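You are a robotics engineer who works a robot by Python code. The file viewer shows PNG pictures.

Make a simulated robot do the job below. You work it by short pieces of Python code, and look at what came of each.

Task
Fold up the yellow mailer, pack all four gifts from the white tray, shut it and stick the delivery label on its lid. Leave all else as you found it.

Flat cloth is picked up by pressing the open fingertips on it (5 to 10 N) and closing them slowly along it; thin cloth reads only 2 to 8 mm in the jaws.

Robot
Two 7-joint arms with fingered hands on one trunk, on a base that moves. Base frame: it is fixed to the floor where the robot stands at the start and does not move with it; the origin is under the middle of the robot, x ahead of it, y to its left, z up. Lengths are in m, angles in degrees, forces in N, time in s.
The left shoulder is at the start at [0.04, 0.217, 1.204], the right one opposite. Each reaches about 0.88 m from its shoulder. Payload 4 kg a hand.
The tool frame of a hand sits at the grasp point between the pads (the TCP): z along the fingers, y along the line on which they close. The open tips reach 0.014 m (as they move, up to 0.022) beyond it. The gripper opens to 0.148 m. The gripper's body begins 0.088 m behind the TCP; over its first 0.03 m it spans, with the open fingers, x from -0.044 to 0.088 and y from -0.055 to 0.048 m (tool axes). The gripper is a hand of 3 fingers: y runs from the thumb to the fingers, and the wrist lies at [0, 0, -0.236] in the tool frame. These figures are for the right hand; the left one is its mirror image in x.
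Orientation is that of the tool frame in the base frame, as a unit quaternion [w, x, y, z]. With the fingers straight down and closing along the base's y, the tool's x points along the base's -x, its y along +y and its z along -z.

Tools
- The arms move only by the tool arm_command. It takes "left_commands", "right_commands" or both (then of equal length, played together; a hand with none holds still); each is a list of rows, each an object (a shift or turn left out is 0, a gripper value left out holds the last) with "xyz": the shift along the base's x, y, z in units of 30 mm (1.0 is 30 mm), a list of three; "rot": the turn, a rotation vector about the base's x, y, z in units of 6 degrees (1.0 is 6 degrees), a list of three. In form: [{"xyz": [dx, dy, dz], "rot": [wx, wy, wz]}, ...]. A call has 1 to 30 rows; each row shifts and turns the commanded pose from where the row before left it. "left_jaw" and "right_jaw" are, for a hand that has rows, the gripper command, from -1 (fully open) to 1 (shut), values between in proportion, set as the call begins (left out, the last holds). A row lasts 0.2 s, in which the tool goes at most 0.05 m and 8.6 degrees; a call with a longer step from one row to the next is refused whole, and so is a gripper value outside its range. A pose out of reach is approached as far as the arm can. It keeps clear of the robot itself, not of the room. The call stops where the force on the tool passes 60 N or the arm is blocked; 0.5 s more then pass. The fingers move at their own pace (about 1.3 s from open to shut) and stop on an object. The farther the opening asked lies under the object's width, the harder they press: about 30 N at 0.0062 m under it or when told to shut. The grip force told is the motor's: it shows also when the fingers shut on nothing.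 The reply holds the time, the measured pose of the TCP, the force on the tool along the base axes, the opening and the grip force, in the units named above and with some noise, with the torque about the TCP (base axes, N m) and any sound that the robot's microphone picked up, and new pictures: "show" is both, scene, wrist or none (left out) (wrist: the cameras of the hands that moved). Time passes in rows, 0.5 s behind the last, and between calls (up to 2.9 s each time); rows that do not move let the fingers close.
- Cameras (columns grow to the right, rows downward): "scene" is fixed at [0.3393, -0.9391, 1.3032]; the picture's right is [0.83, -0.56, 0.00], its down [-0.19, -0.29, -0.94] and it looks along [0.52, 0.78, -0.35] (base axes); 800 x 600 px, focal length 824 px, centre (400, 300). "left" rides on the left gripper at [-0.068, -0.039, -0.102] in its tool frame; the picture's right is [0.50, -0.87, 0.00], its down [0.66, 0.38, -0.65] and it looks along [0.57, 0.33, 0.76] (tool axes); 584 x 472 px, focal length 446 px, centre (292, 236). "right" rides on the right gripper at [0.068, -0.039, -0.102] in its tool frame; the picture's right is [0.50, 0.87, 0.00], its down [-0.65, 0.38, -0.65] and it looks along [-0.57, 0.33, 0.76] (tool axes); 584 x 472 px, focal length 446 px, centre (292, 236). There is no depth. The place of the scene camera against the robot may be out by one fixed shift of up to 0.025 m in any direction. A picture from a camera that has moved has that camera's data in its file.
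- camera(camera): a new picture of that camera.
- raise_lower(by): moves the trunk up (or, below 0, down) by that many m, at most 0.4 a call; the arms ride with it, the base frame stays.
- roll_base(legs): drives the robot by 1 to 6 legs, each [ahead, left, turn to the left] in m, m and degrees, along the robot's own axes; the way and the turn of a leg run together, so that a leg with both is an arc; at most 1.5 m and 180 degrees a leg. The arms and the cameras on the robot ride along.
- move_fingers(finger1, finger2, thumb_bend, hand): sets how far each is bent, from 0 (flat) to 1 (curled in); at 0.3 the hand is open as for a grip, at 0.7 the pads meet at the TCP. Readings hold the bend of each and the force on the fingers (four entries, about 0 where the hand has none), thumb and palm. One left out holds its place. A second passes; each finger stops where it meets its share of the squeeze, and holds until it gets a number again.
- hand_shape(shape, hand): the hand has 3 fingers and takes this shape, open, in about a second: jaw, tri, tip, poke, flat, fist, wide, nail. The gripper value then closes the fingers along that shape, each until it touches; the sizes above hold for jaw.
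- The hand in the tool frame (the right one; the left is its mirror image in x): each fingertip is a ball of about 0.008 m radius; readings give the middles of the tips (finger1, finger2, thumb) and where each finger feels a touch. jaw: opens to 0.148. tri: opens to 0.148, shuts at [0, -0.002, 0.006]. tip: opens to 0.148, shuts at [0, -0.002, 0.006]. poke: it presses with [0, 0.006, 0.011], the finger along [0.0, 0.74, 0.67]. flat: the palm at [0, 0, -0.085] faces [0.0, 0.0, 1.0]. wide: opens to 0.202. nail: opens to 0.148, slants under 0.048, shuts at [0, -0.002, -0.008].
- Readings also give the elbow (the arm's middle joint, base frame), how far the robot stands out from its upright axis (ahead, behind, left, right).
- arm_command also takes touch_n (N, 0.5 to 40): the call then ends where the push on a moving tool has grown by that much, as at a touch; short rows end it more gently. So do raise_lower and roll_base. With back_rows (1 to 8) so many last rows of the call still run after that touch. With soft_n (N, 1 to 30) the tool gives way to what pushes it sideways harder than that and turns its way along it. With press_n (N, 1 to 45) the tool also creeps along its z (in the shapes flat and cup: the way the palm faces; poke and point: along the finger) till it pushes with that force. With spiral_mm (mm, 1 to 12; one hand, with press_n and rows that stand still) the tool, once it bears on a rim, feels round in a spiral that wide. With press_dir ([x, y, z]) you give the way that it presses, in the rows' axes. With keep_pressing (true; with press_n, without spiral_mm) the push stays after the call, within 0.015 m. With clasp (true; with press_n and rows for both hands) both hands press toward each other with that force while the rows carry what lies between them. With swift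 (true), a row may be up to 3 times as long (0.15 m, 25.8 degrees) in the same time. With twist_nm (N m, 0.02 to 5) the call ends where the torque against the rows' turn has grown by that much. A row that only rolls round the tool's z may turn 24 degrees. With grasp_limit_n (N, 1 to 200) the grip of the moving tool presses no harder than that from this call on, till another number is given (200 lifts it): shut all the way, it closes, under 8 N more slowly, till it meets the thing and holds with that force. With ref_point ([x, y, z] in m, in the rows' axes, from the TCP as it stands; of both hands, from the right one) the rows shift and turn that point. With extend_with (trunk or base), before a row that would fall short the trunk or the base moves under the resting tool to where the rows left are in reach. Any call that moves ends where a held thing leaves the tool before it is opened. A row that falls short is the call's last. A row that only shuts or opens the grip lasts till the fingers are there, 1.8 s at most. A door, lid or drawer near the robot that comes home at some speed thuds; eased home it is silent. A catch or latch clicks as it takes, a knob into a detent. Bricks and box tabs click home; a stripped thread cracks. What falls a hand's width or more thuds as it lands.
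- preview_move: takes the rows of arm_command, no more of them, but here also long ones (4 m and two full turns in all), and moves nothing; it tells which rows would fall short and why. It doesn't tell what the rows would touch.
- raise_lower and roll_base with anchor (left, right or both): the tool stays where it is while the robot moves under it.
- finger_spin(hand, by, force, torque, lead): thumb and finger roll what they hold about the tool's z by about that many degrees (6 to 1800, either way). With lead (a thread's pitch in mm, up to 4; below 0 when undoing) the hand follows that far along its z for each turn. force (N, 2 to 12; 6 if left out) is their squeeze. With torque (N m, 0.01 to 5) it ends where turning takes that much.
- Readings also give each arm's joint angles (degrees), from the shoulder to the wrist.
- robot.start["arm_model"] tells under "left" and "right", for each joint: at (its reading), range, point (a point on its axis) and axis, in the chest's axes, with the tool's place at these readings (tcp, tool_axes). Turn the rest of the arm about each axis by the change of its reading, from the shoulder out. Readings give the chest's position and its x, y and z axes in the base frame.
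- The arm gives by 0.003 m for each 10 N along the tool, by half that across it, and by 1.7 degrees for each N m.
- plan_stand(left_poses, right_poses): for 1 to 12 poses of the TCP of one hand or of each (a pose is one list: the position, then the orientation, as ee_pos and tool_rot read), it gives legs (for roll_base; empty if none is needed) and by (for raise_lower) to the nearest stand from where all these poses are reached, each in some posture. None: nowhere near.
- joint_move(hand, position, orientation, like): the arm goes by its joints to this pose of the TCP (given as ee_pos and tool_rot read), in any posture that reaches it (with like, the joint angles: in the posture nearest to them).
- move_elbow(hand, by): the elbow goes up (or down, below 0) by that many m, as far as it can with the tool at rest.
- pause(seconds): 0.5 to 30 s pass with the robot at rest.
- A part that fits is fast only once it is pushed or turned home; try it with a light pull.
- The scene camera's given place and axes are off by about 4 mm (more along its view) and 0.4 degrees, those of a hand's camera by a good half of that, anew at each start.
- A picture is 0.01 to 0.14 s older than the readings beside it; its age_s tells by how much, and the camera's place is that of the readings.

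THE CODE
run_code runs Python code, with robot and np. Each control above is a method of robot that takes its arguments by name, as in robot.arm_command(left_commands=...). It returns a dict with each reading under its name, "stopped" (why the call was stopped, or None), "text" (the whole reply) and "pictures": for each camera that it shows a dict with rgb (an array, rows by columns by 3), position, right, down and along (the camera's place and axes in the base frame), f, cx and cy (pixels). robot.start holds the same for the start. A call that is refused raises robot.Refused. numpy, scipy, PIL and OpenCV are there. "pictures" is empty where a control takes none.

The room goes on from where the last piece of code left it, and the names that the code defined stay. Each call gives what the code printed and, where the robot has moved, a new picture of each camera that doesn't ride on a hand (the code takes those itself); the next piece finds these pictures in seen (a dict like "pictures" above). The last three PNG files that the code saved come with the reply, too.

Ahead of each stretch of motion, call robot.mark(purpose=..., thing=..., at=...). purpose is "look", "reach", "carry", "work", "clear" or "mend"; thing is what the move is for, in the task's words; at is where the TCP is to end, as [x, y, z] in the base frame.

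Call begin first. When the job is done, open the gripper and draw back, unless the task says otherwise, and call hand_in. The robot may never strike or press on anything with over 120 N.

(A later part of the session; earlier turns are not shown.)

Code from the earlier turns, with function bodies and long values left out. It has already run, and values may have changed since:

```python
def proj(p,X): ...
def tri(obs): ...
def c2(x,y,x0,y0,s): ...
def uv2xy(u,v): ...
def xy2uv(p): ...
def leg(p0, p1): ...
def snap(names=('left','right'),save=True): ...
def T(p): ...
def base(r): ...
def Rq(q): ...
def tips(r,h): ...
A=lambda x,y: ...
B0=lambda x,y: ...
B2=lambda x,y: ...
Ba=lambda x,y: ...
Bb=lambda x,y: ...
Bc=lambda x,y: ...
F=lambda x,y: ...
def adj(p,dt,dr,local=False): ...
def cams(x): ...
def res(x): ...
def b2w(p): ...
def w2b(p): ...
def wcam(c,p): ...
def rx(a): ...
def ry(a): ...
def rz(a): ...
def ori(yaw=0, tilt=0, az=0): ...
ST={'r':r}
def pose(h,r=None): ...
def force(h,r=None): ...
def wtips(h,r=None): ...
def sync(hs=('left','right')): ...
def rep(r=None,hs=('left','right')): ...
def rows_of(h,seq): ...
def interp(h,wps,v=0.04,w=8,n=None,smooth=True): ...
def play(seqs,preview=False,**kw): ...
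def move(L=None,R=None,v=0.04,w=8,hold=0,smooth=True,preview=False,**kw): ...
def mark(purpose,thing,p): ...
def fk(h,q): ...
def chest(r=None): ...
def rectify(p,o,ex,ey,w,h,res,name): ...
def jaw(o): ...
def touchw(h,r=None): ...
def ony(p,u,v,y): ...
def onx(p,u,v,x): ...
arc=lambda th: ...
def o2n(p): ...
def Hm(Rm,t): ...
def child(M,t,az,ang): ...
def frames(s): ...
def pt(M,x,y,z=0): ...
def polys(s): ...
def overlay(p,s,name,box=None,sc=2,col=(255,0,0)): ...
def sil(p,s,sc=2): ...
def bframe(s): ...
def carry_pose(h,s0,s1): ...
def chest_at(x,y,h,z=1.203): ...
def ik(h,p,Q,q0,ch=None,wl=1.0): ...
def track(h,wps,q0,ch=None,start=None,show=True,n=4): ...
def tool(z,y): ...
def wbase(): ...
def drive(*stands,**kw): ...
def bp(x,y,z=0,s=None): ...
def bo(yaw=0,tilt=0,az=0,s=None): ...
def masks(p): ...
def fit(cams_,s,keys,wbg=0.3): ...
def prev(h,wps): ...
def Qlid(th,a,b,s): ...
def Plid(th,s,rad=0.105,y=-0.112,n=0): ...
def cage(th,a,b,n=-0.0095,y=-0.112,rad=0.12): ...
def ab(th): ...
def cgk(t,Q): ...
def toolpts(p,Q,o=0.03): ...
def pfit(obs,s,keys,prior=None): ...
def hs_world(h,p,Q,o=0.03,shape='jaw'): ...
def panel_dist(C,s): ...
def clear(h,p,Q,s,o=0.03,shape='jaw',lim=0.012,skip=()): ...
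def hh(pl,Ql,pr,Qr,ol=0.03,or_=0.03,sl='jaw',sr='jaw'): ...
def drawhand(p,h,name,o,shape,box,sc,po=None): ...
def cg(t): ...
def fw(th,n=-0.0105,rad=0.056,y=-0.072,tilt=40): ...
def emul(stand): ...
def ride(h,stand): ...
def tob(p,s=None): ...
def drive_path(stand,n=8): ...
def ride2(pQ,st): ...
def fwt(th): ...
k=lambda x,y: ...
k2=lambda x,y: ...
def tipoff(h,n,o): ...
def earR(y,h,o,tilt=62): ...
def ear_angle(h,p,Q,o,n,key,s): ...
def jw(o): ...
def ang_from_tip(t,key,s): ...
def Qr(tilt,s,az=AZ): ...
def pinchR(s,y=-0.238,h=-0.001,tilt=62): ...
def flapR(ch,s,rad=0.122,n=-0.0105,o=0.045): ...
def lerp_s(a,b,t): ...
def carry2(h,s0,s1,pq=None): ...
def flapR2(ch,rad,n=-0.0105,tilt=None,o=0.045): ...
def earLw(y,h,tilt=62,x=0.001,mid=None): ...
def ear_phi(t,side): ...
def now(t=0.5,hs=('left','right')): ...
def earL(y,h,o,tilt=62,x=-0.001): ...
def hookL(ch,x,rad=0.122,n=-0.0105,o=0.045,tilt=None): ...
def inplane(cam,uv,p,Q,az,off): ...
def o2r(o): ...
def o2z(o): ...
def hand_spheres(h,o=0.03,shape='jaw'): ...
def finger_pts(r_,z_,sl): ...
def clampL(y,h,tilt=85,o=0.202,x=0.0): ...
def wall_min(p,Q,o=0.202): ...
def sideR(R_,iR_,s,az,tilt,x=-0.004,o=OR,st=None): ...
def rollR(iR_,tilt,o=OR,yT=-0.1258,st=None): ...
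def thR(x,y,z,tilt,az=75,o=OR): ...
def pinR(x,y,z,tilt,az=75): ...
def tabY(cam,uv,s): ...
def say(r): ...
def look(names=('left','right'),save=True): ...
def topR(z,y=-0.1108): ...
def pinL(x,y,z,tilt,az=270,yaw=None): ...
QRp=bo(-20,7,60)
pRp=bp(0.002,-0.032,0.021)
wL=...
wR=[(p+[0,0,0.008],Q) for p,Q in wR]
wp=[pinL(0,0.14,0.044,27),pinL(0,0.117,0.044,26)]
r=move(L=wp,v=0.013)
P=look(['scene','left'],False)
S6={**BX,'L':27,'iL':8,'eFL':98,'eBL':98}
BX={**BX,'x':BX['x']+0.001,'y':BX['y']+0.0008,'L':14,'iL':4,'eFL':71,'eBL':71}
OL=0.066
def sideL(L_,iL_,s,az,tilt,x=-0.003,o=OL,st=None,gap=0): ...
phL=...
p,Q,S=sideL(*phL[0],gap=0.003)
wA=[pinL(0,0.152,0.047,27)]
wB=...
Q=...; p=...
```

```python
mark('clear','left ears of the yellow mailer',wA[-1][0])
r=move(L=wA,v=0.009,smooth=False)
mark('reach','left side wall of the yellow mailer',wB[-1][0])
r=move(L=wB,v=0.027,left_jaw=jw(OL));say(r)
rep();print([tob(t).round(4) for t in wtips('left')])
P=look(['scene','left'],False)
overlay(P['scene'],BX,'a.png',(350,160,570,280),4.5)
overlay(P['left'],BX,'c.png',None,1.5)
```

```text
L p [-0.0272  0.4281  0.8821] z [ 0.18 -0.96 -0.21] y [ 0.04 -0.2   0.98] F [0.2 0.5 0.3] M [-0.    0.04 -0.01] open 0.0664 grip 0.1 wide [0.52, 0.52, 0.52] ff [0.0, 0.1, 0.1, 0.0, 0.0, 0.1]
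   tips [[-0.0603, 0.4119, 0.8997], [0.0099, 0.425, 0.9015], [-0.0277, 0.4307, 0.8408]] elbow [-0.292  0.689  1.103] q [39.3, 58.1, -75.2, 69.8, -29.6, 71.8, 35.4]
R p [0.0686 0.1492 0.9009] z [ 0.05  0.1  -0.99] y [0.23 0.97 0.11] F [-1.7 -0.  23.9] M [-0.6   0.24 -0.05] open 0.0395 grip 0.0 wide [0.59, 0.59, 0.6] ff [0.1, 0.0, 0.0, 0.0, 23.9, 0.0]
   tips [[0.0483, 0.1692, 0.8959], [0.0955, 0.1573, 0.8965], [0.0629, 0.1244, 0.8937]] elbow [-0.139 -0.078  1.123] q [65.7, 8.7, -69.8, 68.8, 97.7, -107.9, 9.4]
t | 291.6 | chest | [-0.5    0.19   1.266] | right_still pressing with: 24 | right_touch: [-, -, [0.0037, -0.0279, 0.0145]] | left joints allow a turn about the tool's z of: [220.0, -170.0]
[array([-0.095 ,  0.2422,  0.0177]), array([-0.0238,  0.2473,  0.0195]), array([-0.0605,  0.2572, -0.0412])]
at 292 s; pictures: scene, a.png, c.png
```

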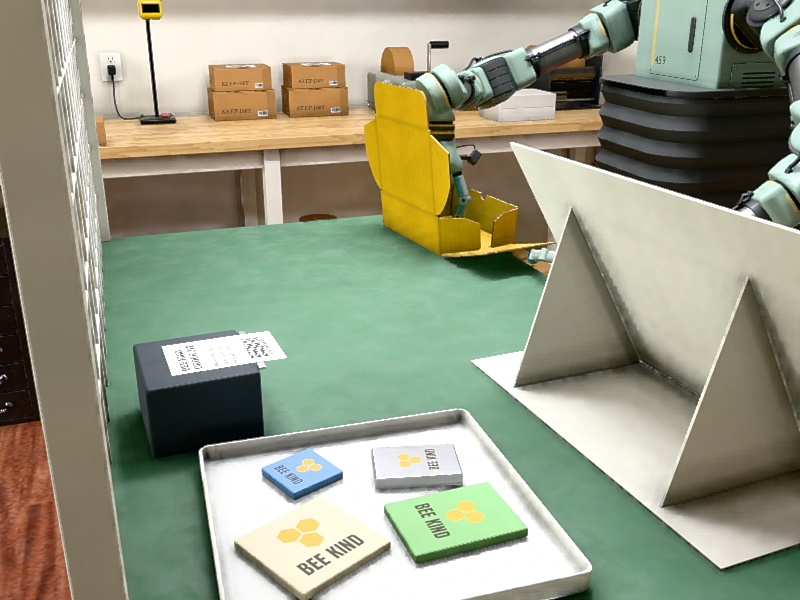

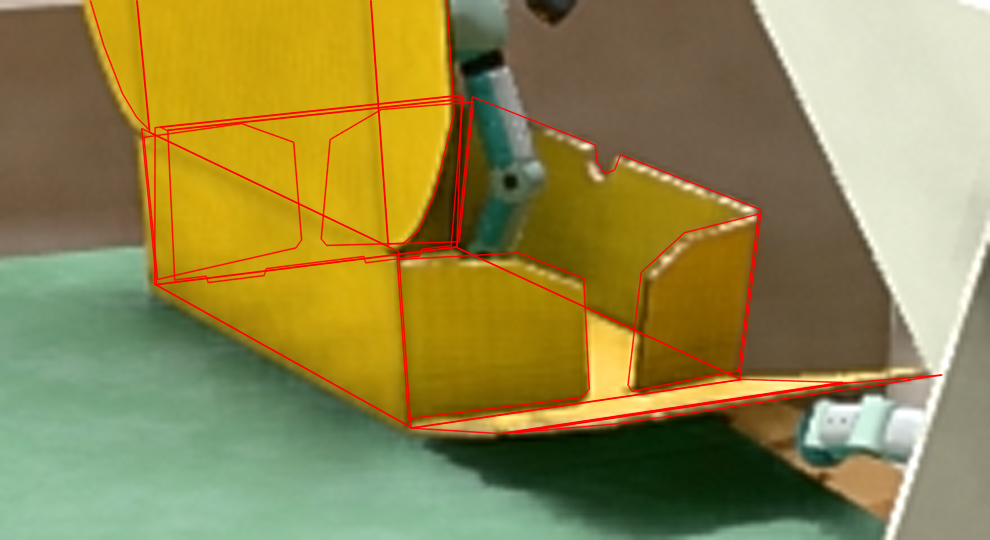

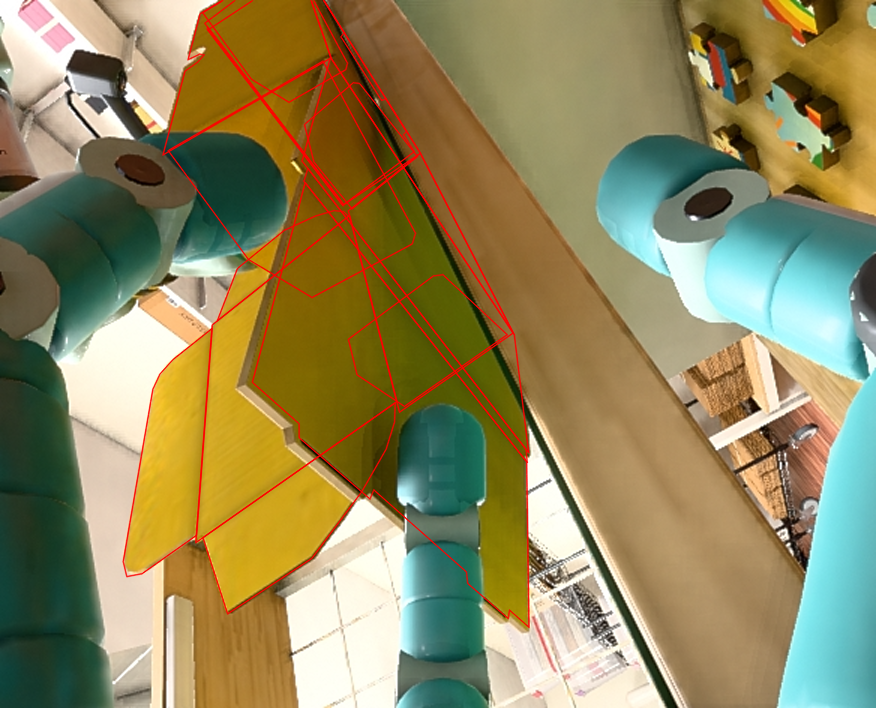

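```python
WL1=[sideL(*a)[:2] for a in phL]
mark('work','left side wall of the yellow mailer',WL1[3][0])
r=move(L=WL1[:4],v=0.005,touch_n=3.2);say(r)
rep();print([tob(t).round(4) for t in wtips('left')])
P=look(['scene','left'],False)
S6={**BX,'L':41,'iL':14,'eFL':84,'eBL':84}
overlay(P['scene'],S6,'a.png',(350,160,570,280),4.5)
overlay(P['left'],S6,'c.png',None,1.5)
```

```text
L p [-0.018   0.3928  0.9456] z [ 0.08 -0.96 -0.26] y [ 0.02 -0.26  0.97] F [ 0.4  1.7 -0.5] M [-0.03 -0.03  0.03] open 0.0671 grip 0.0 wide [0.52, 0.52, 0.52] ff [0.0, 1.7, 0.0, 0.0, 0.1, 0.1]
   tips [[-0.0525, 0.3793, 0.9628], [0.0188, 0.384, 0.9665], [-0.0185, 0.3976, 0.9045]] elbow [-0.271  0.696  1.142] q [52.0, 61.1, -81.1, 81.3, -34.1, 66.5, 49.4]
R p [0.0682 0.1484 0.9   ] z [ 0.05  0.1  -0.99] y [0.23 0.97 0.11] F [-0.9 -0.8 26.7] M [-0.63  0.3  -0.01] open 0.0381 grip 0.2 wide [0.59, 0.59, 0.6] ff [0.0, 0.0, 0.1, 0.0, 26.0, 0.1]
   tips [[0.0479, 0.1684, 0.8949], [0.0952, 0.1565, 0.8956], [0.0627, 0.1234, 0.8911]] elbow [-0.136 -0.075  1.121] q [66.1, 8.7, -69.8, 69.0, 98.2, -108.4, 9.8]
t | 295.4 | chest | [-0.502  0.191  1.262] | left_touch: [-, [0.0331, 0.0269, 0.0147], -] | right_still pressing with: 24 | right_touch: [-, -, [0.0039, -0.0286, 0.0151]] | left joints allow a turn about the tool's z of: [240.0, -160.0]
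[array([-0.091 ,  0.2089,  0.0808]), array([-0.0196,  0.2055,  0.0845]), array([-0.0551,  0.2233,  0.0225])]
at 295 s; pictures: scene, a.png, c.png
```

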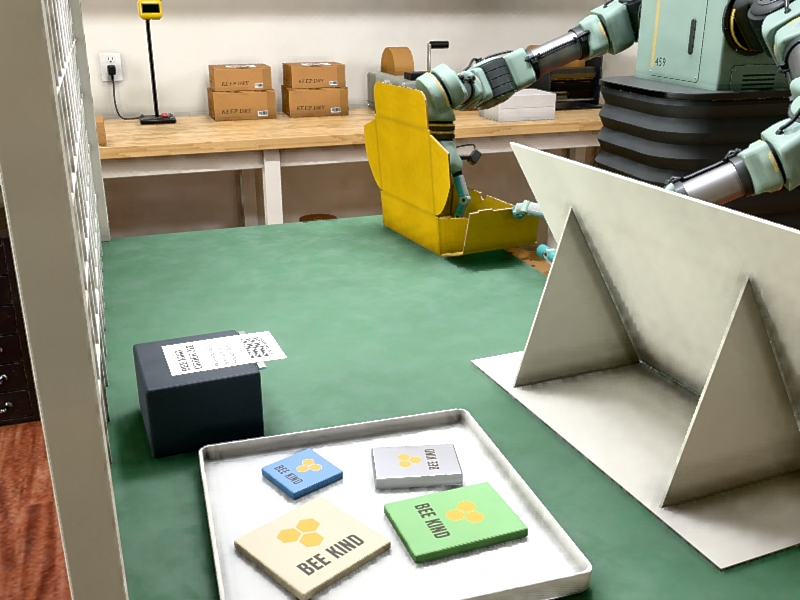

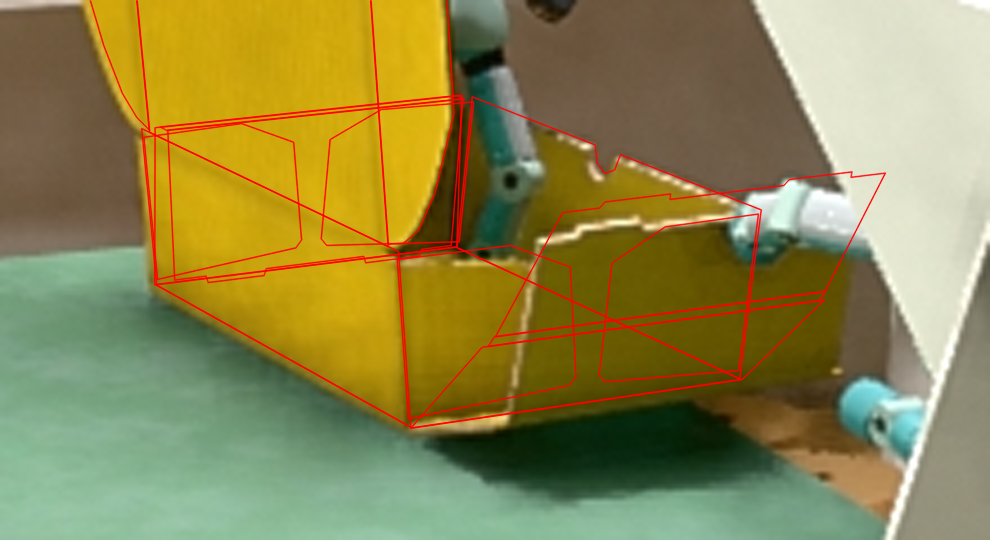

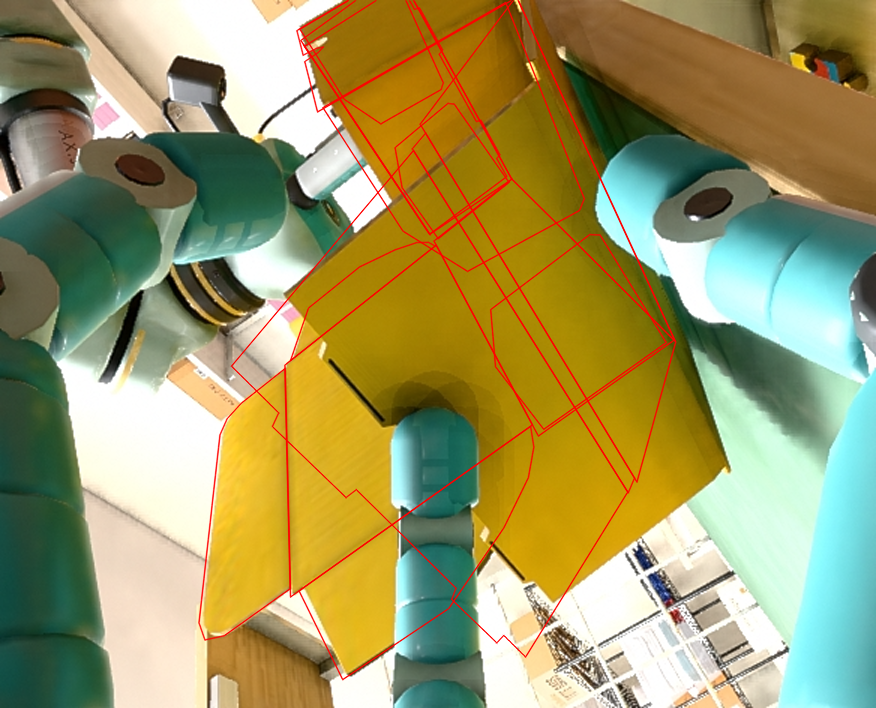

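```python
s_=pfit([(P['left'],'iL',0.066,0.068,(287/1.5,295/1.5)),(P['left'],'iL',0.066,-0.068,(555/1.5,602/1.5)),(P['left'],'L',0.069,-0.0745,(727/1.5,470/1.5)),(P['scene'],'iL',0.066,-0.068,(469.5,214)),(P['scene'],'L',0.069,-0.0745,(463,254))],{**BX,'L':19,'iL':55},['L','iL']);print(s_['L'],s_['iL'])
OL=0.078
def thL(x,y,z,tilt,az=270,o=None): o=o or OL;Q=bo(az-90,tilt,az);return bp(x,y,z)-Q@tipoff('left','th',o),Q
st=[(thL(-0.052,0.224,0.034,68),dict(L=17,iL=30)),(thL(-0.02,0.22,0.043,42),dict(L=17,iL=30)),(thL(-0.002,0.212,0.046,20),dict(L=18,iL=38)),(thL(0,0.207,0.043,5),dict(L=18,iL=50)),
(thL(0,0.19,0.043,5),dict(L=24,iL=55,eFL=90,eBL=90)),(thL(0,0.17,0.045,8),dict(L=44,iL=35,eFL=115,eBL=115)),(thL(0,0.156,0.05,30),dict(L=60,iL=30,eFL=88,eBL=88))]
for (p,Q),d in st: print(tob(p).round(3),[tob(p+Q@tipoff('left',n,OL)).round(3).tolist() for n in('f1','f2')],clear('left',p,Q,{**BX,**d},OL,lim=0.008),hh(p,Q,*pose('right'),OL,0.04))
prev('left',[a for a,_ in st])
```

```text
res [ 3.4  1.3 -0.5 -1.4 -1.6 -0.2  0.8  0.6 -2.4  0.6]
15.7703 64.3172
[-0.052  0.212  0.079] [[-0.092, 0.198, 0.099], [-0.012, 0.198, 0.099]]  f2tip-f12:181
[-0.02   0.189  0.079] [[-0.06, 0.168, 0.09], [0.02, 0.168, 0.09]] iL-thtip:1 iL-th0:3 f1tip-f12:151
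[-0.002  0.17   0.068] [[-0.042, 0.146, 0.07], [0.038, 0.146, 0.07]] iL-thtip:0 iL-th0:1 iL-th1:5 f1tip-f12:125
[0.    0.161 0.053] [[-0.04, 0.137, 0.049], [0.04, 0.137, 0.049]] eBL-f21:-1 eFL-f11:-1 eBL-f20:-0 eFL-f10:0 eBL-f2tip:1 eFL-f1tip:1 iL-thtip:4 iL-th0:5 iL-th1:6 f11-f12:111
[0.    0.144 0.053] [[-0.04, 0.12, 0.049], [0.04, 0.12, 0.049]] eBL-f21:-7 eFL-f11:-7 eBL-f20:-6 eFL-f10:-6 iL-thtip:-4 iL-th0:-2 eBL-f2tip:-2 eFL-f1tip:-2 iL-th2:2 sL-thtip:5 iL-th1:5 f11-f12:94
[0.    0.125 0.057] [[-0.04, 0.101, 0.055], [0.04, 0.101, 0.055]] eFL-f10:-8 eBL-f20:-8 iL-th2:-6 eFL-f1tip:-4 eBL-f2tip:-4 sL-thtip:-4 L-thtip:-4 sL-th0:-3 iL-th0:-2 eBL-f21:-2 eFL-f11:-1 L-th0:-1 iL-thtip:0 iL-th1:4 f11-f12:77
[0.    0.119 0.078] [[-0.04, 0.096, 0.085], [0.04, 0.096, 0.085]] L-thtip:1 sL-thtip:2 L-th0:3 sL-th0:3 iL-th0:8 f1tip-f12:77
every row is in reach
left fingertips at the last pose, as now bent (base frame): [[1.24, 0.142, 0.964], [1.17, 0.154, 0.966], [1.198, 0.094, 0.934]]
at 295 s; pictures: scene
```

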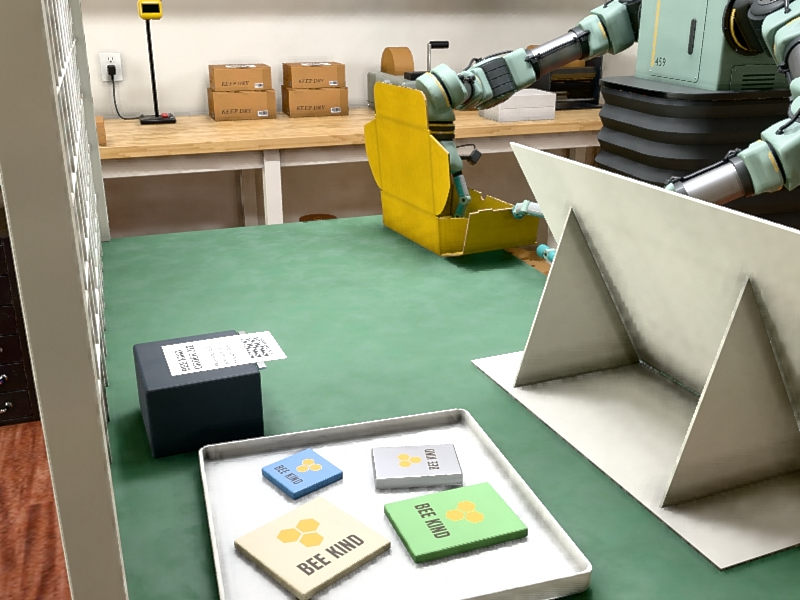

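```python
OL=0.085
wS=[thL(-0.05,0.227,0.038,70),thL(-0.022,0.223,0.045,46),thL(-0.002,0.218,0.042,24),thL(0,0.211,0.036,14)]
wT=[thL(0,0.195,0.036,14),thL(0,0.176,0.04,14)]
for p,Q in wS+wT: print([tob(p+Q@tipoff('left',n,OL)).round(3).tolist() for n in('f1','f2')],clear('left',p,Q,{**BX,'L':16,'iL':32},OL,lim=0.006))
mark('mend','left ears and left side wall of the yellow mailer',wT[-1][0])
r=move(L=wS,v=0.015,w=7,left_jaw=jw(OL));say(r)
rep(hs=('left',));print([tob(t).round(4) for t in wtips('left')])
r=move(L=wT,v=0.006,touch_n=8);say(r)
rep();print([tob(t).round(4) for t in wtips('left')])
P=look(['scene','left'],False)
S6={**BX,'L':40,'iL':35,'eFL':115,'eBL':115}
overlay(P['scene'],S6,'a.png',(350,160,570,280),4.5)
overlay(P['left'],S6,'c.png',None,1.5)
```

```text
[[-0.093, 0.201, 0.108], [-0.007, 0.201, 0.108]] 
[[-0.065, 0.171, 0.099], [0.021, 0.171, 0.099]] iL-thtip:2 iL-th0:4
[[-0.045, 0.149, 0.073], [0.041, 0.149, 0.073]] iL-thtip:0 iL-th0:1 iL-th1:2
[[-0.043, 0.138, 0.054], [0.043, 0.138, 0.054]] iL-th1:-8 iL-thtip:-1 iL-th0:-1 eBL-f2tip:3 eFL-f1tip:3 eBL-f20:3 eFL-f10:3 iL-th2:5 eBL-f21:5 eFL-f11:6
[[-0.043, 0.122, 0.054], [0.043, 0.122, 0.054]] iL-th1:-8 eFL-f10:-7 eBL-f20:-6 iL-th0:-6 eFL-f1tip:-6 eBL-f2tip:-6 iL-thtip:-5 eBL-f21:-2 eFL-f11:-2
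[[-0.043, 0.103, 0.058], [0.043, 0.103, 0.058]] 
L p [0.047  0.3436 0.9342] z [ 0.02 -0.24 -0.97] y [ 0.11 -0.96  0.25] F [-0.9  1.2  0.5] M [-0.01  0.02 -0.01] open 0.0846 grip 0.1 wide [0.47, 0.47, 0.48] ff [0.1, 0.1, 0.0, 0.0, 0.4, 0.0]
   tips [[0.0076, 0.3131, 0.9353], [0.0939, 0.3232, 0.9342], [0.0419, 0.3908, 0.9166]] elbow [-0.135  0.585  1.279] q [95.4, 38.1, -117.5, 90.9, -94.1, 63.1, 128.9]
t | 298.3 | chest | [-0.501  0.19   1.262] | left_touch: [-, -, [-0.0009, -0.0549, -0.0401]] | right_still pressing with: 24 | right_touch: [-, -, [0.0034, -0.029, 0.0139]] | left joints allow a turn about the tool's z of: [300.0, -40.0]
[array([-0.0388,  0.1364,  0.0533]), array([0.0481, 0.1366, 0.0522]), array([0.0041, 0.2096, 0.0346])]
L p [0.0489 0.3112 0.9395] z [ 0.02 -0.24 -0.97] y [ 0.11 -0.96  0.24] F [-0.7  2.7  0.9] M [0.04 0.02 0.03] open 0.0835 grip 0.0 wide [0.47, 0.47, 0.48] ff [0.9, 1.0, 0.0, 0.0, 1.1, 0.1]
   tips [[0.0094, 0.2807, 0.9406], [0.0937, 0.2907, 0.94], [0.0438, 0.3584, 0.922]] elbow [-0.122  0.565  1.281] q [95.0, 33.7, -117.0, 89.7, -94.3, 62.7, 132.5]
R p [0.0678 0.1503 0.9003] z [ 0.05  0.1  -0.99] y [0.23 0.97 0.11] F [-2.1 -0.6 24. ] M [-0.63  0.28 -0.02] open 0.0402 grip 0.2 wide [0.59, 0.59, 0.59] ff [0.0, 0.1, 0.0, 0.1, 24.5, 0.0]
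   tips [[0.0474, 0.1703, 0.8952], [0.0947, 0.1585, 0.8959], [0.0621, 0.1254, 0.8927]] elbow [-0.14  -0.077  1.128] q [65.6, 8.5, -69.8, 68.6, 97.4, -107.8, 9.4]
t | 300.5 | chest | [-0.5    0.188  1.267] | left_touch: [[-0.0542, 0.0338, -0.0003], [0.0533, 0.0342, -0.0004], [-0.0001, -0.0395, -0.0689]] | right_still pressing with: 24 | right_touch: [-, -, [0.0039, -0.0276, 0.0139]] | left joints allow a turn about the tool's z of: [300.0, -40.0]
[array([-0.0406,  0.104 ,  0.0586]), array([0.0442, 0.1044, 0.058 ]), array([0.0024, 0.1772, 0.04  ])]
at 301 s; pictures: scene, a.png, c.png
```

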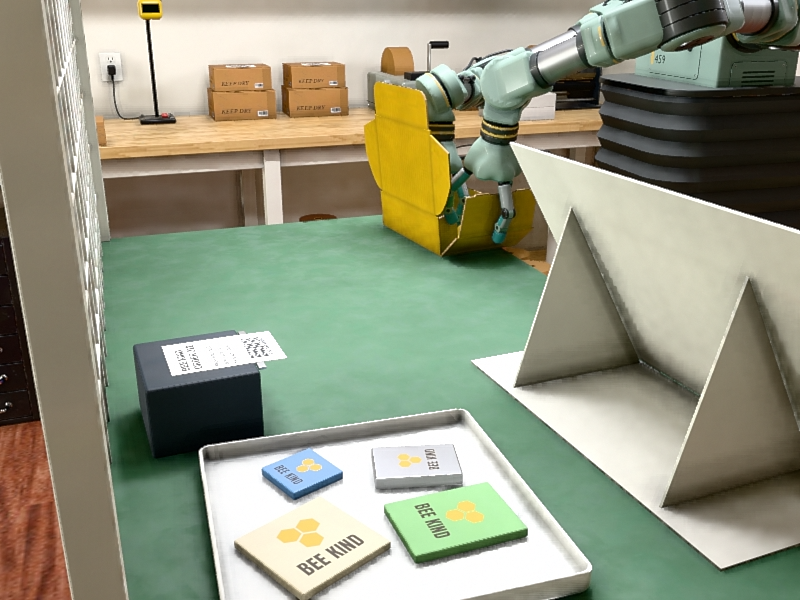

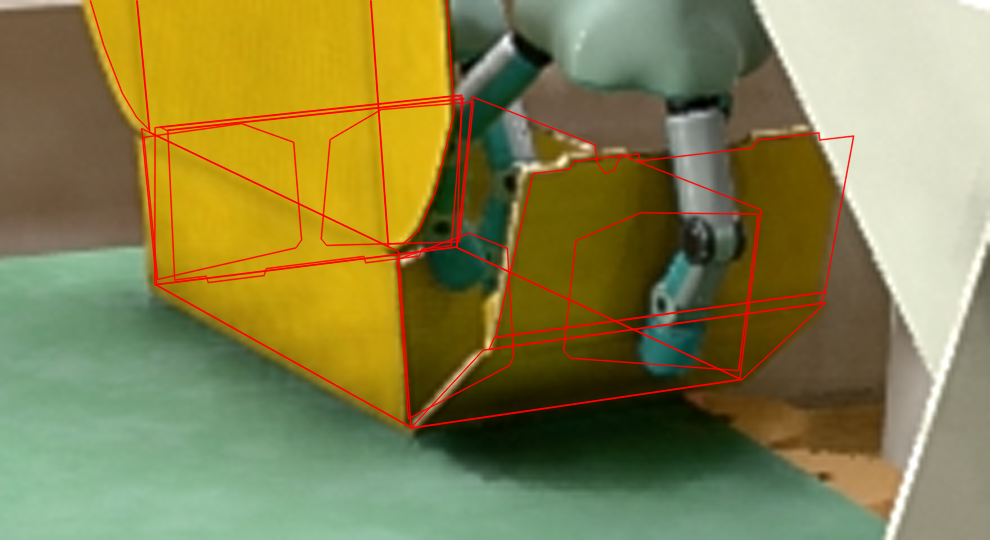

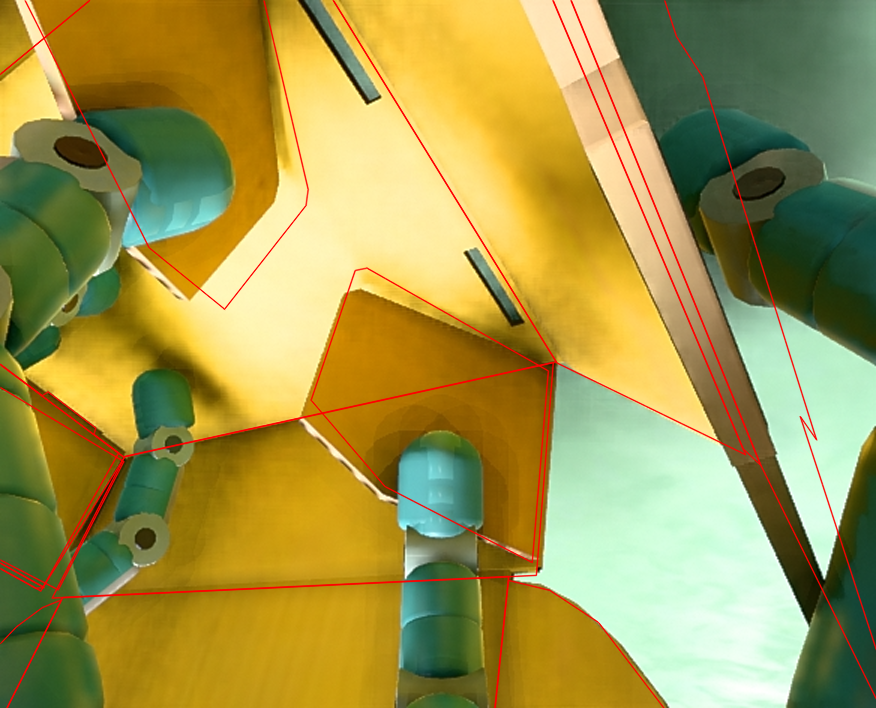

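```python
def SL(L_,iL_): e=float(np.interp(L_,[20,30,60,90],[71,80,87,90]));return {**BX,'L':L_,'iL':iL_,'eFL':e,'eBL':e}
def thOn(L_,iL_,s,tilt):
    Q=bo(180,tilt,270);return pt(frames(SL(L_,iL_))['iL'],s,0.002,-0.0102)-Q@tipoff('left','th',OL),Q
up=[(50,38,0.006,25),(60,37,0.014,36),(70,38,0.018,47),(80,39,0.019,58),(87,40,0.018,68)]
WU=[thOn(*a) for a in up]
for a,(p,Q) in zip(up,WU): print(a,tob(p).round(3),[tob(p+Q@tipoff('left',n,OL)).round(3).tolist() for n in('f2','th')],clear('left',p,Q,SL(*a[:2]),OL,lim=0.008),hh(p,Q,*pose('right'),OL,0.04))
WD=[thL(-0.002,0.1275,0.072,70),thL(-0.002,0.128,0.052,64)]
for p,Q in WD: print(tob(p).round(3),[tob(p+Q@tipoff('left',n,OL)).round(3).tolist() for n in('f2','th')],clear('left',p,Q,SL(89,34),OL,lim=0.012))
roll=[(45,0.048,55),(60,0.048,45),(75,0.048,35),(90,0.048,25),(105,0.048,16),(120,0.049,8),(135,0.05,2),(150,0.048,0)]
WRo=[]
for iL_,s,t in roll:
    p,Q,S=sideL(90,iL_,s,270,t,x=-0.002,o=OL);WRo.append((p,Q));print(iL_,tob(p).round(3),[tob(p+Q@tipoff('left',n,OL)).round(3).tolist() for n in('f2','th')],clear('left',p,Q,S,OL,lim=0.012,skip=('iL',)),hh(p,Q,*pose('right'),OL,0.04))
prev('left',WU+WD+WRo)
_=track('left',WU[::2]+WD+WRo[::2]+WRo[-1:],ST['r']['left_joint angles'])
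```

```text
(50, 38, 0.006, 25) [-0.002  0.129  0.091] [[0.041, 0.104, 0.096], [-0.002, 0.172, 0.064]] iL-thtip:0 sL-thtip:3 iL-th0:3 sL-th0:6 f1tip-f12:87
(60, 37, 0.014, 36) [-0.002  0.122  0.115] [[0.041, 0.098, 0.125], [-0.002, 0.159, 0.081]] iL-thtip:0 iL-th0:4 f1tip-palm:88
(70, 38, 0.018, 47) [-0.002  0.113  0.132] [[0.041, 0.092, 0.146], [-0.002, 0.143, 0.091]] iL-thtip:0 iL-th0:4 f1tip-palm:84
(80, 39, 0.019, 58) [-0.002  0.104  0.141] [[0.041, 0.086, 0.159], [-0.002, 0.126, 0.096]] iL-thtip:0 iL-th0:3 f1tip-palm:81
(87, 40, 0.018, 68) [-0.002  0.101  0.144] [[0.041, 0.086, 0.165], [-0.002, 0.114, 0.095]] iL-thtip:0 iL-th0:3 f1tip-palm:83
[-0.002  0.116  0.121] [[0.041, 0.102, 0.142], [-0.002, 0.128, 0.072]] sL-thtip:2 L-thtip:2 iL-thtip:4 sL-th0:5 L-th0:5 iL-th0:8
[-0.002  0.111  0.1  ] [[0.041, 0.095, 0.119], [-0.002, 0.128, 0.052]] iL-f1tip:-2 iL-f2tip:-2 iL-f10:1 iL-f20:1 L-thtip:2 L-th0:6 eFL-thtip:7 eBL-thtip:9 eFL-th0:10
45 [-0.002  0.105  0.099] [[0.041, 0.086, 0.116], [-0.002, 0.129, 0.054]] L-thtip:4 L-th0:7 eFL-thtip:8 eBL-thtip:10 eFL-th0:11 sL-thtip:11 f1tip-palm:76
60 [-0.002  0.097  0.094] [[0.041, 0.075, 0.107], [-0.002, 0.128, 0.054]] L-thtip:3 L-th0:7 eFL-thtip:7 eBL-thtip:10 eFL-th0:11 sL-thtip:12 f1tip-f12:66
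75 [-0.002  0.091  0.087] [[0.041, 0.067, 0.096], [-0.002, 0.129, 0.053]] L-thtip:4 L-th0:7 eFL-thtip:8 eBL-thtip:10 eFL-th0:11 f1tip-f12:54
90 [-0.002  0.088  0.078] [[0.041, 0.063, 0.083], [-0.002, 0.131, 0.052]] L-thtip:6 L-th0:9 eFL-thtip:9 eBL-thtip:11 f1tip-f12:44
105 [-0.002  0.087  0.069] [[0.041, 0.061, 0.07], [-0.002, 0.133, 0.049]] L-thtip:8 L-th0:11 eFL-thtip:12 f1tip-f12:39
120 [-0.002  0.088  0.059] [[0.041, 0.062, 0.056], [-0.002, 0.136, 0.046]] L-thtip:11 f10-f12:39
135 [-0.002  0.092  0.048] [[0.041, 0.067, 0.043], [-0.002, 0.142, 0.041]]  f11-f12:40
150 [-0.002  0.101  0.04 ] [[0.041, 0.076, 0.034], [-0.002, 0.151, 0.034]]  wrist-wrist:48
every row is in reach
left fingertips at the last pose, as now bent (base frame): [[1.253, 0.164, 0.915], [1.168, 0.174, 0.915], [1.2, 0.094, 0.916]]
l [0.045 0.31  0.973] err 0.0 q [  89.   42. -103.   92.  -94.   65.  126.] elb [-0.15  0.61  1.25] wr [0.03 0.41 1.19]
l [0.047 0.294 1.014] err 0.0 q [ 77.  49. -87.  92. -78.  57. 112.] elb [-0.18  0.64  1.21] wr [0.03 0.47 1.17]
l [0.048 0.282 1.026] err 0.0 q [ 61.  50. -72.  88. -58.  54.  90.] elb [-0.21  0.65  1.15] wr [0.02 0.5  1.11]
l [0.046 0.297 1.003] err 0.0 q [ 56.  50. -69.  84. -55.  57.  82.] elb [-0.22  0.65  1.13] wr [0.02 0.52 1.08]
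l [0.047 0.293 0.982] err 0.0 q [ 59.  49. -74.  85. -61.  54.  88.] elb [-0.21  0.65  1.14] wr [0.02 0.5  1.08]
l [0.048 0.286 0.981] err 0.0 q [ 66.  48. -81.  88. -71.  53. 101.] elb [-0.19  0.64  1.17] wr [0.03 0.48 1.12]
l [0.049 0.272 0.969] err 0.0 q [ 80.  42. -93.  91. -92.  60. 124.] elb [-0.15  0.61  1.21] wr [0.03 0.41 1.16]
l [0.05  0.268 0.951] err 0.0 q [  86.   32. -101.   88. -106.   74.  133.] elb [-0.12  0.55  1.24] wr [0.04 0.33 1.18]
l [0.049 0.273 0.93 ] err 0.0 q [  87.   24. -104.   83. -115.   86.  134.] elb [-0.1   0.5   1.24] wr [0.05 0.28 1.17]
l [0.048 0.282 0.922] err 0.0 q [  85.   24. -103.   82. -119.   89.  133.] elb [-0.1   0.51  1.23] wr [0.05 0.28 1.16]
at 301 s; pictures: scene
```

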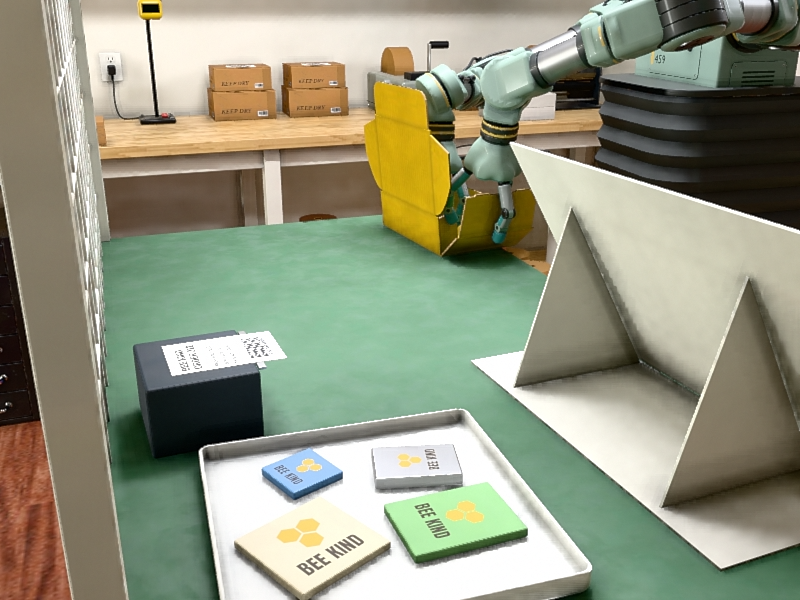

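```python
mark('work','left side wall of the yellow mailer',WD[-1][0])
r=move(L=WU+WD,v=0.012,w=6);say(r)
rep();print([tob(t).round(4) for t in wtips('left')])
P=look(['scene','left','right'],False)
S6=SL(89,36)
overlay(P['scene'],S6,'a.png',(350,130,570,280),4.5)
overlay(P['left'],S6,'c.png',None,1.5)
```

```text
L p [0.0492 0.2921 0.9927] z [ 0.1  -0.9  -0.42] y [ 0.05 -0.42  0.91] F [-4.4 -0.5 21.3] M [0.11 0.06 0.04] open 0.0743 grip 0.0 wide [0.47, 0.47, 0.53] ff [0.0, 0.0, 0.0, 0.0, 21.2, 0.0]
   tips [[0.0077, 0.2712, 1.0135], [0.0951, 0.2801, 1.014], [0.0481, 0.3043, 0.9618]] elbow [-0.207  0.651  1.159] q [64.4, 50.2, -81.3, 85.4, -52.7, 51.5, 84.9]
R p [0.0675 0.1503 0.9001] z [ 0.05  0.1  -0.99] y [0.23 0.97 0.11] F [ 2.5 -0.5 22.5] M [-0.61  0.23  0.03] open 0.0413 grip 0.1 wide [0.59, 0.59, 0.59] ff [0.0, 0.0, 0.0, 0.1, 22.3, 0.1]
   tips [[0.0472, 0.1704, 0.895], [0.0945, 0.1586, 0.8959], [0.062, 0.1255, 0.8924]] elbow [-0.14  -0.076  1.127] q [65.4, 8.3, -69.7, 68.0, 96.9, -107.3, 8.5]
t | 304.5 | chest | [-0.504  0.189  1.267] | left_touch: [-, -, [0.0054, -0.0351, 0.0118]] | right_still pressing with: 24 | right_touch: [-, -, [0.0037, -0.0284, 0.0138]] | left joints allow a turn about the tool's z of: [260.0, -140.0]
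[array([-0.0434,  0.0948,  0.1315]), array([0.0445, 0.0937, 0.132 ]), array([0.0005, 0.123 , 0.0798])]
at 305 s; pictures: scene, a.png, c.png
```

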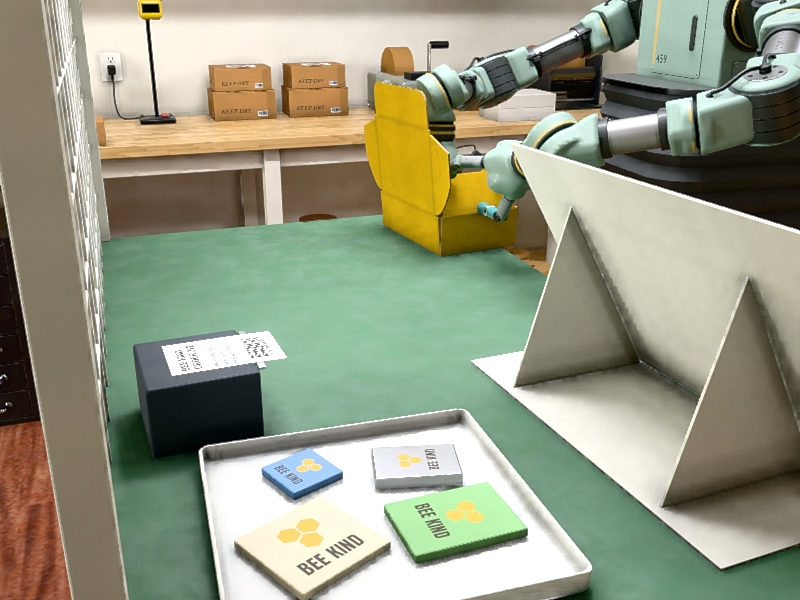

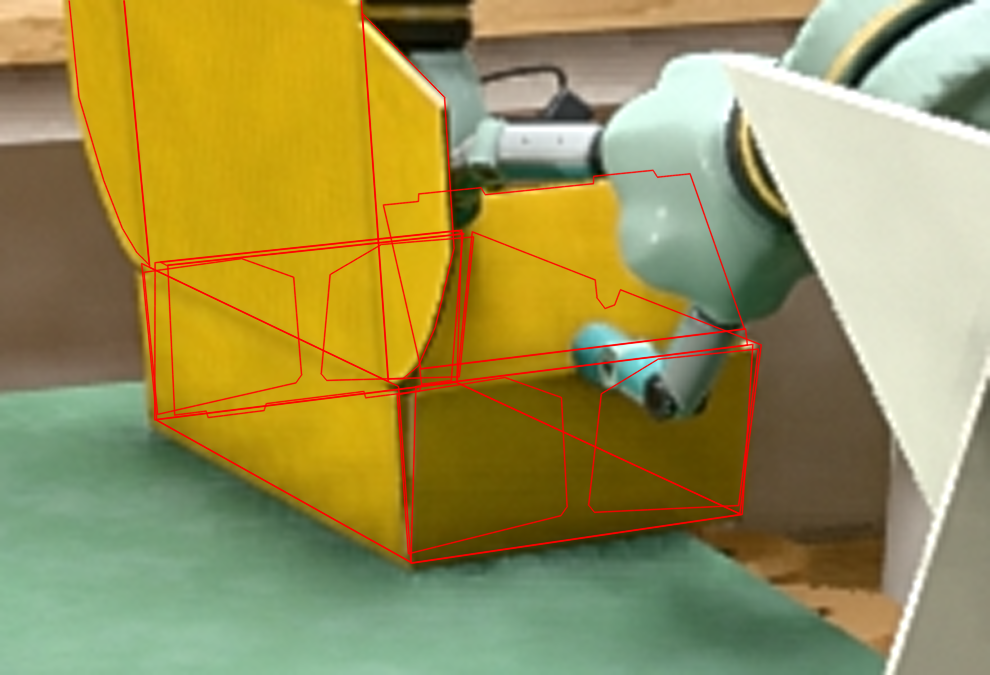

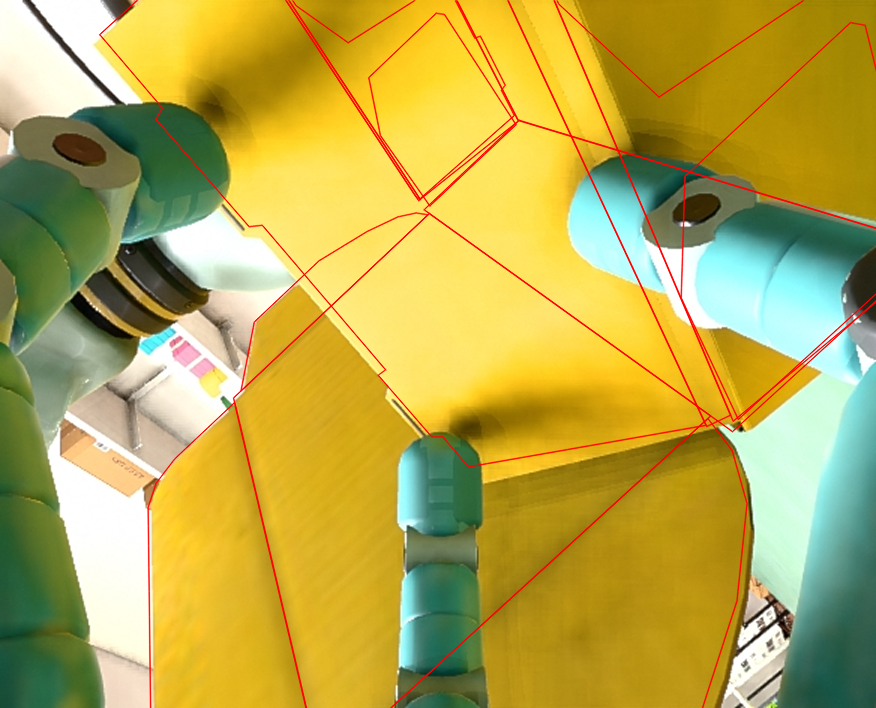

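```python
def fgL(y,z,tilt,x=-0.002): Q=bo(180,tilt,270);return bp(x,y,z)-Q@(tipoff('left','f1',OL)+tipoff('left','f2',OL))/2,Q
w_=[fgL(0.093,0.132,56),fgL(0.089,0.129,42),fgL(0.081,0.118,40),fgL(0.074,0.107,36),fgL(0.0665,0.096,29)]
for p,Q in w_: print([tob(p+Q@tipoff('left',n,OL)).round(3).tolist() for n in('f2','th')])
mark('work','left side wall of the yellow mailer',w_[-1][0])
r=move(L=w_,v=0.009,w=6);say(r)
rep();print([tob(t).round(4) for t in wtips('left')])
P=look(['scene','left','right'],False)
S6=SL(90,75)
overlay(P['scene'],S6,'a.png',(350,130,570,280),4.5)
overlay(P['left'],S6,'c.png',None,1.5)
```

```text
[[0.041, 0.093, 0.132], [-0.002, 0.135, 0.07]]
[[0.041, 0.089, 0.129], [-0.002, 0.145, 0.079]]
[[0.041, 0.081, 0.118], [-0.002, 0.138, 0.07]]
[[0.041, 0.074, 0.107], [-0.002, 0.135, 0.063]]
[[0.041, 0.066, 0.096], [-0.002, 0.132, 0.06]]
L p [0.0514 0.2709 0.9799] z [ 0.06 -0.48 -0.88] y [ 0.1  -0.87  0.48] F [-0.1  1.8 20.6] M [0.63 0.22 0.01] open 0.0763 grip 0.0 wide [0.47, 0.47, 0.52] ff [0.0, 0.0, 0.1, 0.0, 27.8, 0.0]
   tips [[0.011, 0.2406, 0.9868], [0.0984, 0.2499, 0.9874], [0.0479, 0.3008, 0.9597]] elbow [-0.135  0.586  1.27 ] q [92.2, 38.0, -108.7, 91.8, -87.0, 55.7, 129.7]
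R p [0.0679 0.1492 0.9009] z [ 0.05  0.1  -0.99] y [0.23 0.97 0.11] F [ 0.  -1.2 23.3] M [-0.6   0.22  0.  ] open 0.0381 grip 0.0 wide [0.59, 0.59, 0.6] ff [0.0, 0.1, 0.0, 0.1, 23.3, 0.0]
   tips [[0.0477, 0.1693, 0.8957], [0.0949, 0.1574, 0.8966], [0.0616, 0.1241, 0.8919]] elbow [-0.139 -0.075  1.125] q [65.6, 8.4, -69.8, 68.2, 97.2, -107.6, 8.9]
t | 307.6 | chest | [-0.502  0.189  1.265] | left_touch: [-, -, [-0.0049, -0.0379, 0.0125]] | right_still pressing with: 24 | right_touch: [-, -, [0.0041, -0.0274, 0.0148]] | left joints allow a turn about the tool's z of: [300.0, -40.0]
[array([-0.0436,  0.064 ,  0.1048]), array([0.0443, 0.0633, 0.1054]), array([-0.0001,  0.1196,  0.0777])]
at 308 s; pictures: scene, a.png, c.png
```

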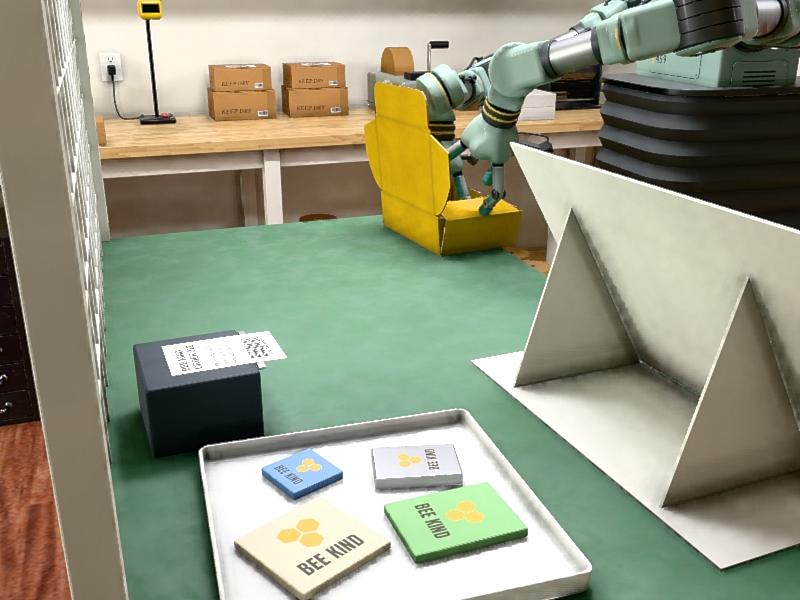

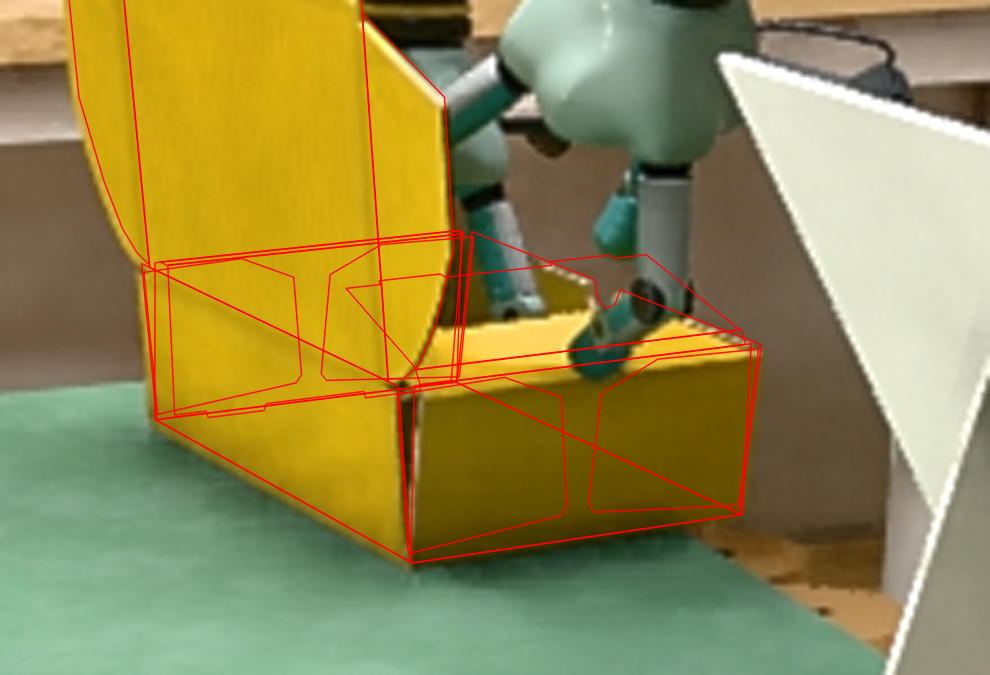

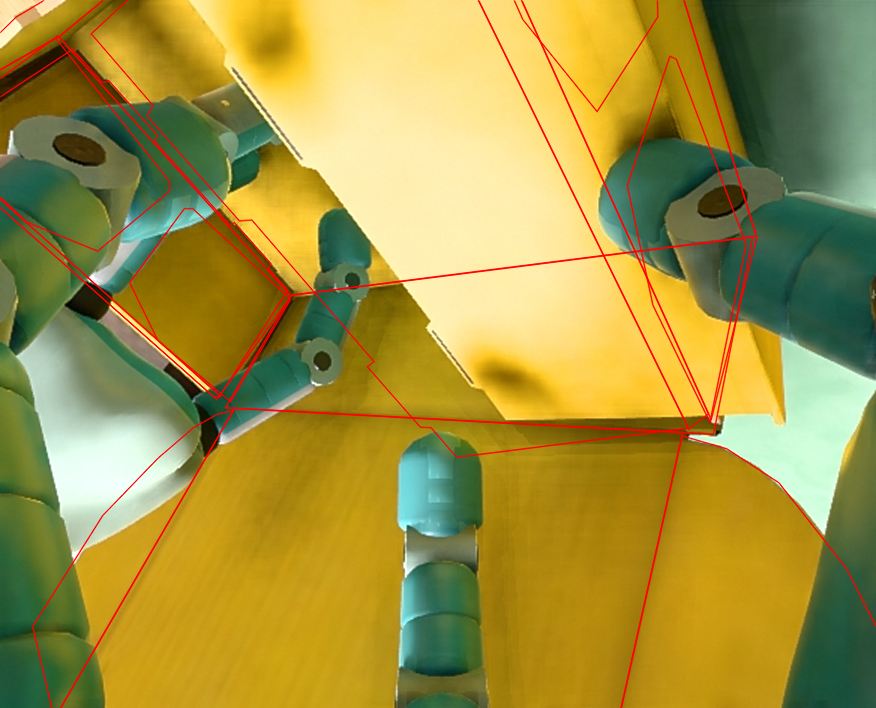

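```python
w_=[fgL(0.068,0.104,18),fgL(0.079,0.108,13),fgL(0.069,0.103,15),fgL(0.0625,0.088,13)]
for p,Q in w_: print([tob(p+Q@tipoff('left',n,OL)).round(3).tolist() for n in('f2','th')])
mark('mend','left side wall of the yellow mailer',w_[-1][0])
r=move(L=w_,v=0.006,w=5);say(r)
rep();print([tob(t).round(4) for t in wtips('left')])
P=look(['scene','left','right'],False)
S6=SL(90,85)
overlay(P['scene'],S6,'a.png',(350,130,570,280),4.5)
overlay(P['left'],S6,'c.png',None,1.5)
```

```text
[[0.041, 0.068, 0.104], [-0.002, 0.139, 0.081]]
[[0.041, 0.079, 0.108], [-0.002, 0.152, 0.091]]
[[0.041, 0.069, 0.103], [-0.002, 0.141, 0.084]]
[[0.041, 0.062, 0.088], [-0.002, 0.136, 0.071]]
L p [0.0521 0.2679 0.9705] z [ 0.03 -0.23 -0.97] y [ 0.11 -0.97  0.23] F [-1.2  1.2  1.6] M [ 0.2   0.02 -0.01] open 0.0871 grip 0.2 wide [0.47, 0.47, 0.46] ff [0.0, 0.1, 0.0, 0.0, 3.1, 0.0]
   tips [[0.0118, 0.2368, 0.9705], [0.0992, 0.246, 0.9706], [0.0472, 0.3165, 0.9526]] elbow [-0.107  0.53   1.306] q [98.1, 28.0, -116.9, 89.0, -93.7, 64.8, 136.9]
R p [0.0681 0.1498 0.9005] z [ 0.05  0.1  -0.99] y [0.23 0.97 0.11] F [-2.5 -2.  24.1] M [-0.63  0.3  -0.04] open 0.0403 grip 0.1 wide [0.59, 0.59, 0.59] ff [0.2, 0.1, 0.1, 0.0, 24.3, 0.1]
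   tips [[0.0478, 0.1698, 0.8954], [0.095, 0.158, 0.8961], [0.062, 0.1237, 0.8923]] elbow [-0.14  -0.074  1.131] q [65.2, 8.3, -69.8, 68.1, 96.7, -107.2, 8.7]
t | 310.6 | chest | [-0.5    0.189  1.272] | left_touch: [-, -, [0.0, -0.0564, 0.0139]] | right_still pressing with: 24 | right_touch: [-, -, [0.0037, -0.0281, 0.0142]] | left joints allow a turn about the tool's z of: [300.0, -30.0]
[array([-0.0432,  0.0601,  0.0885]), array([0.0447, 0.0593, 0.0886]), array([0.001 , 0.1353, 0.0706])]
at 311 s; pictures: scene, a.png, c.png
```

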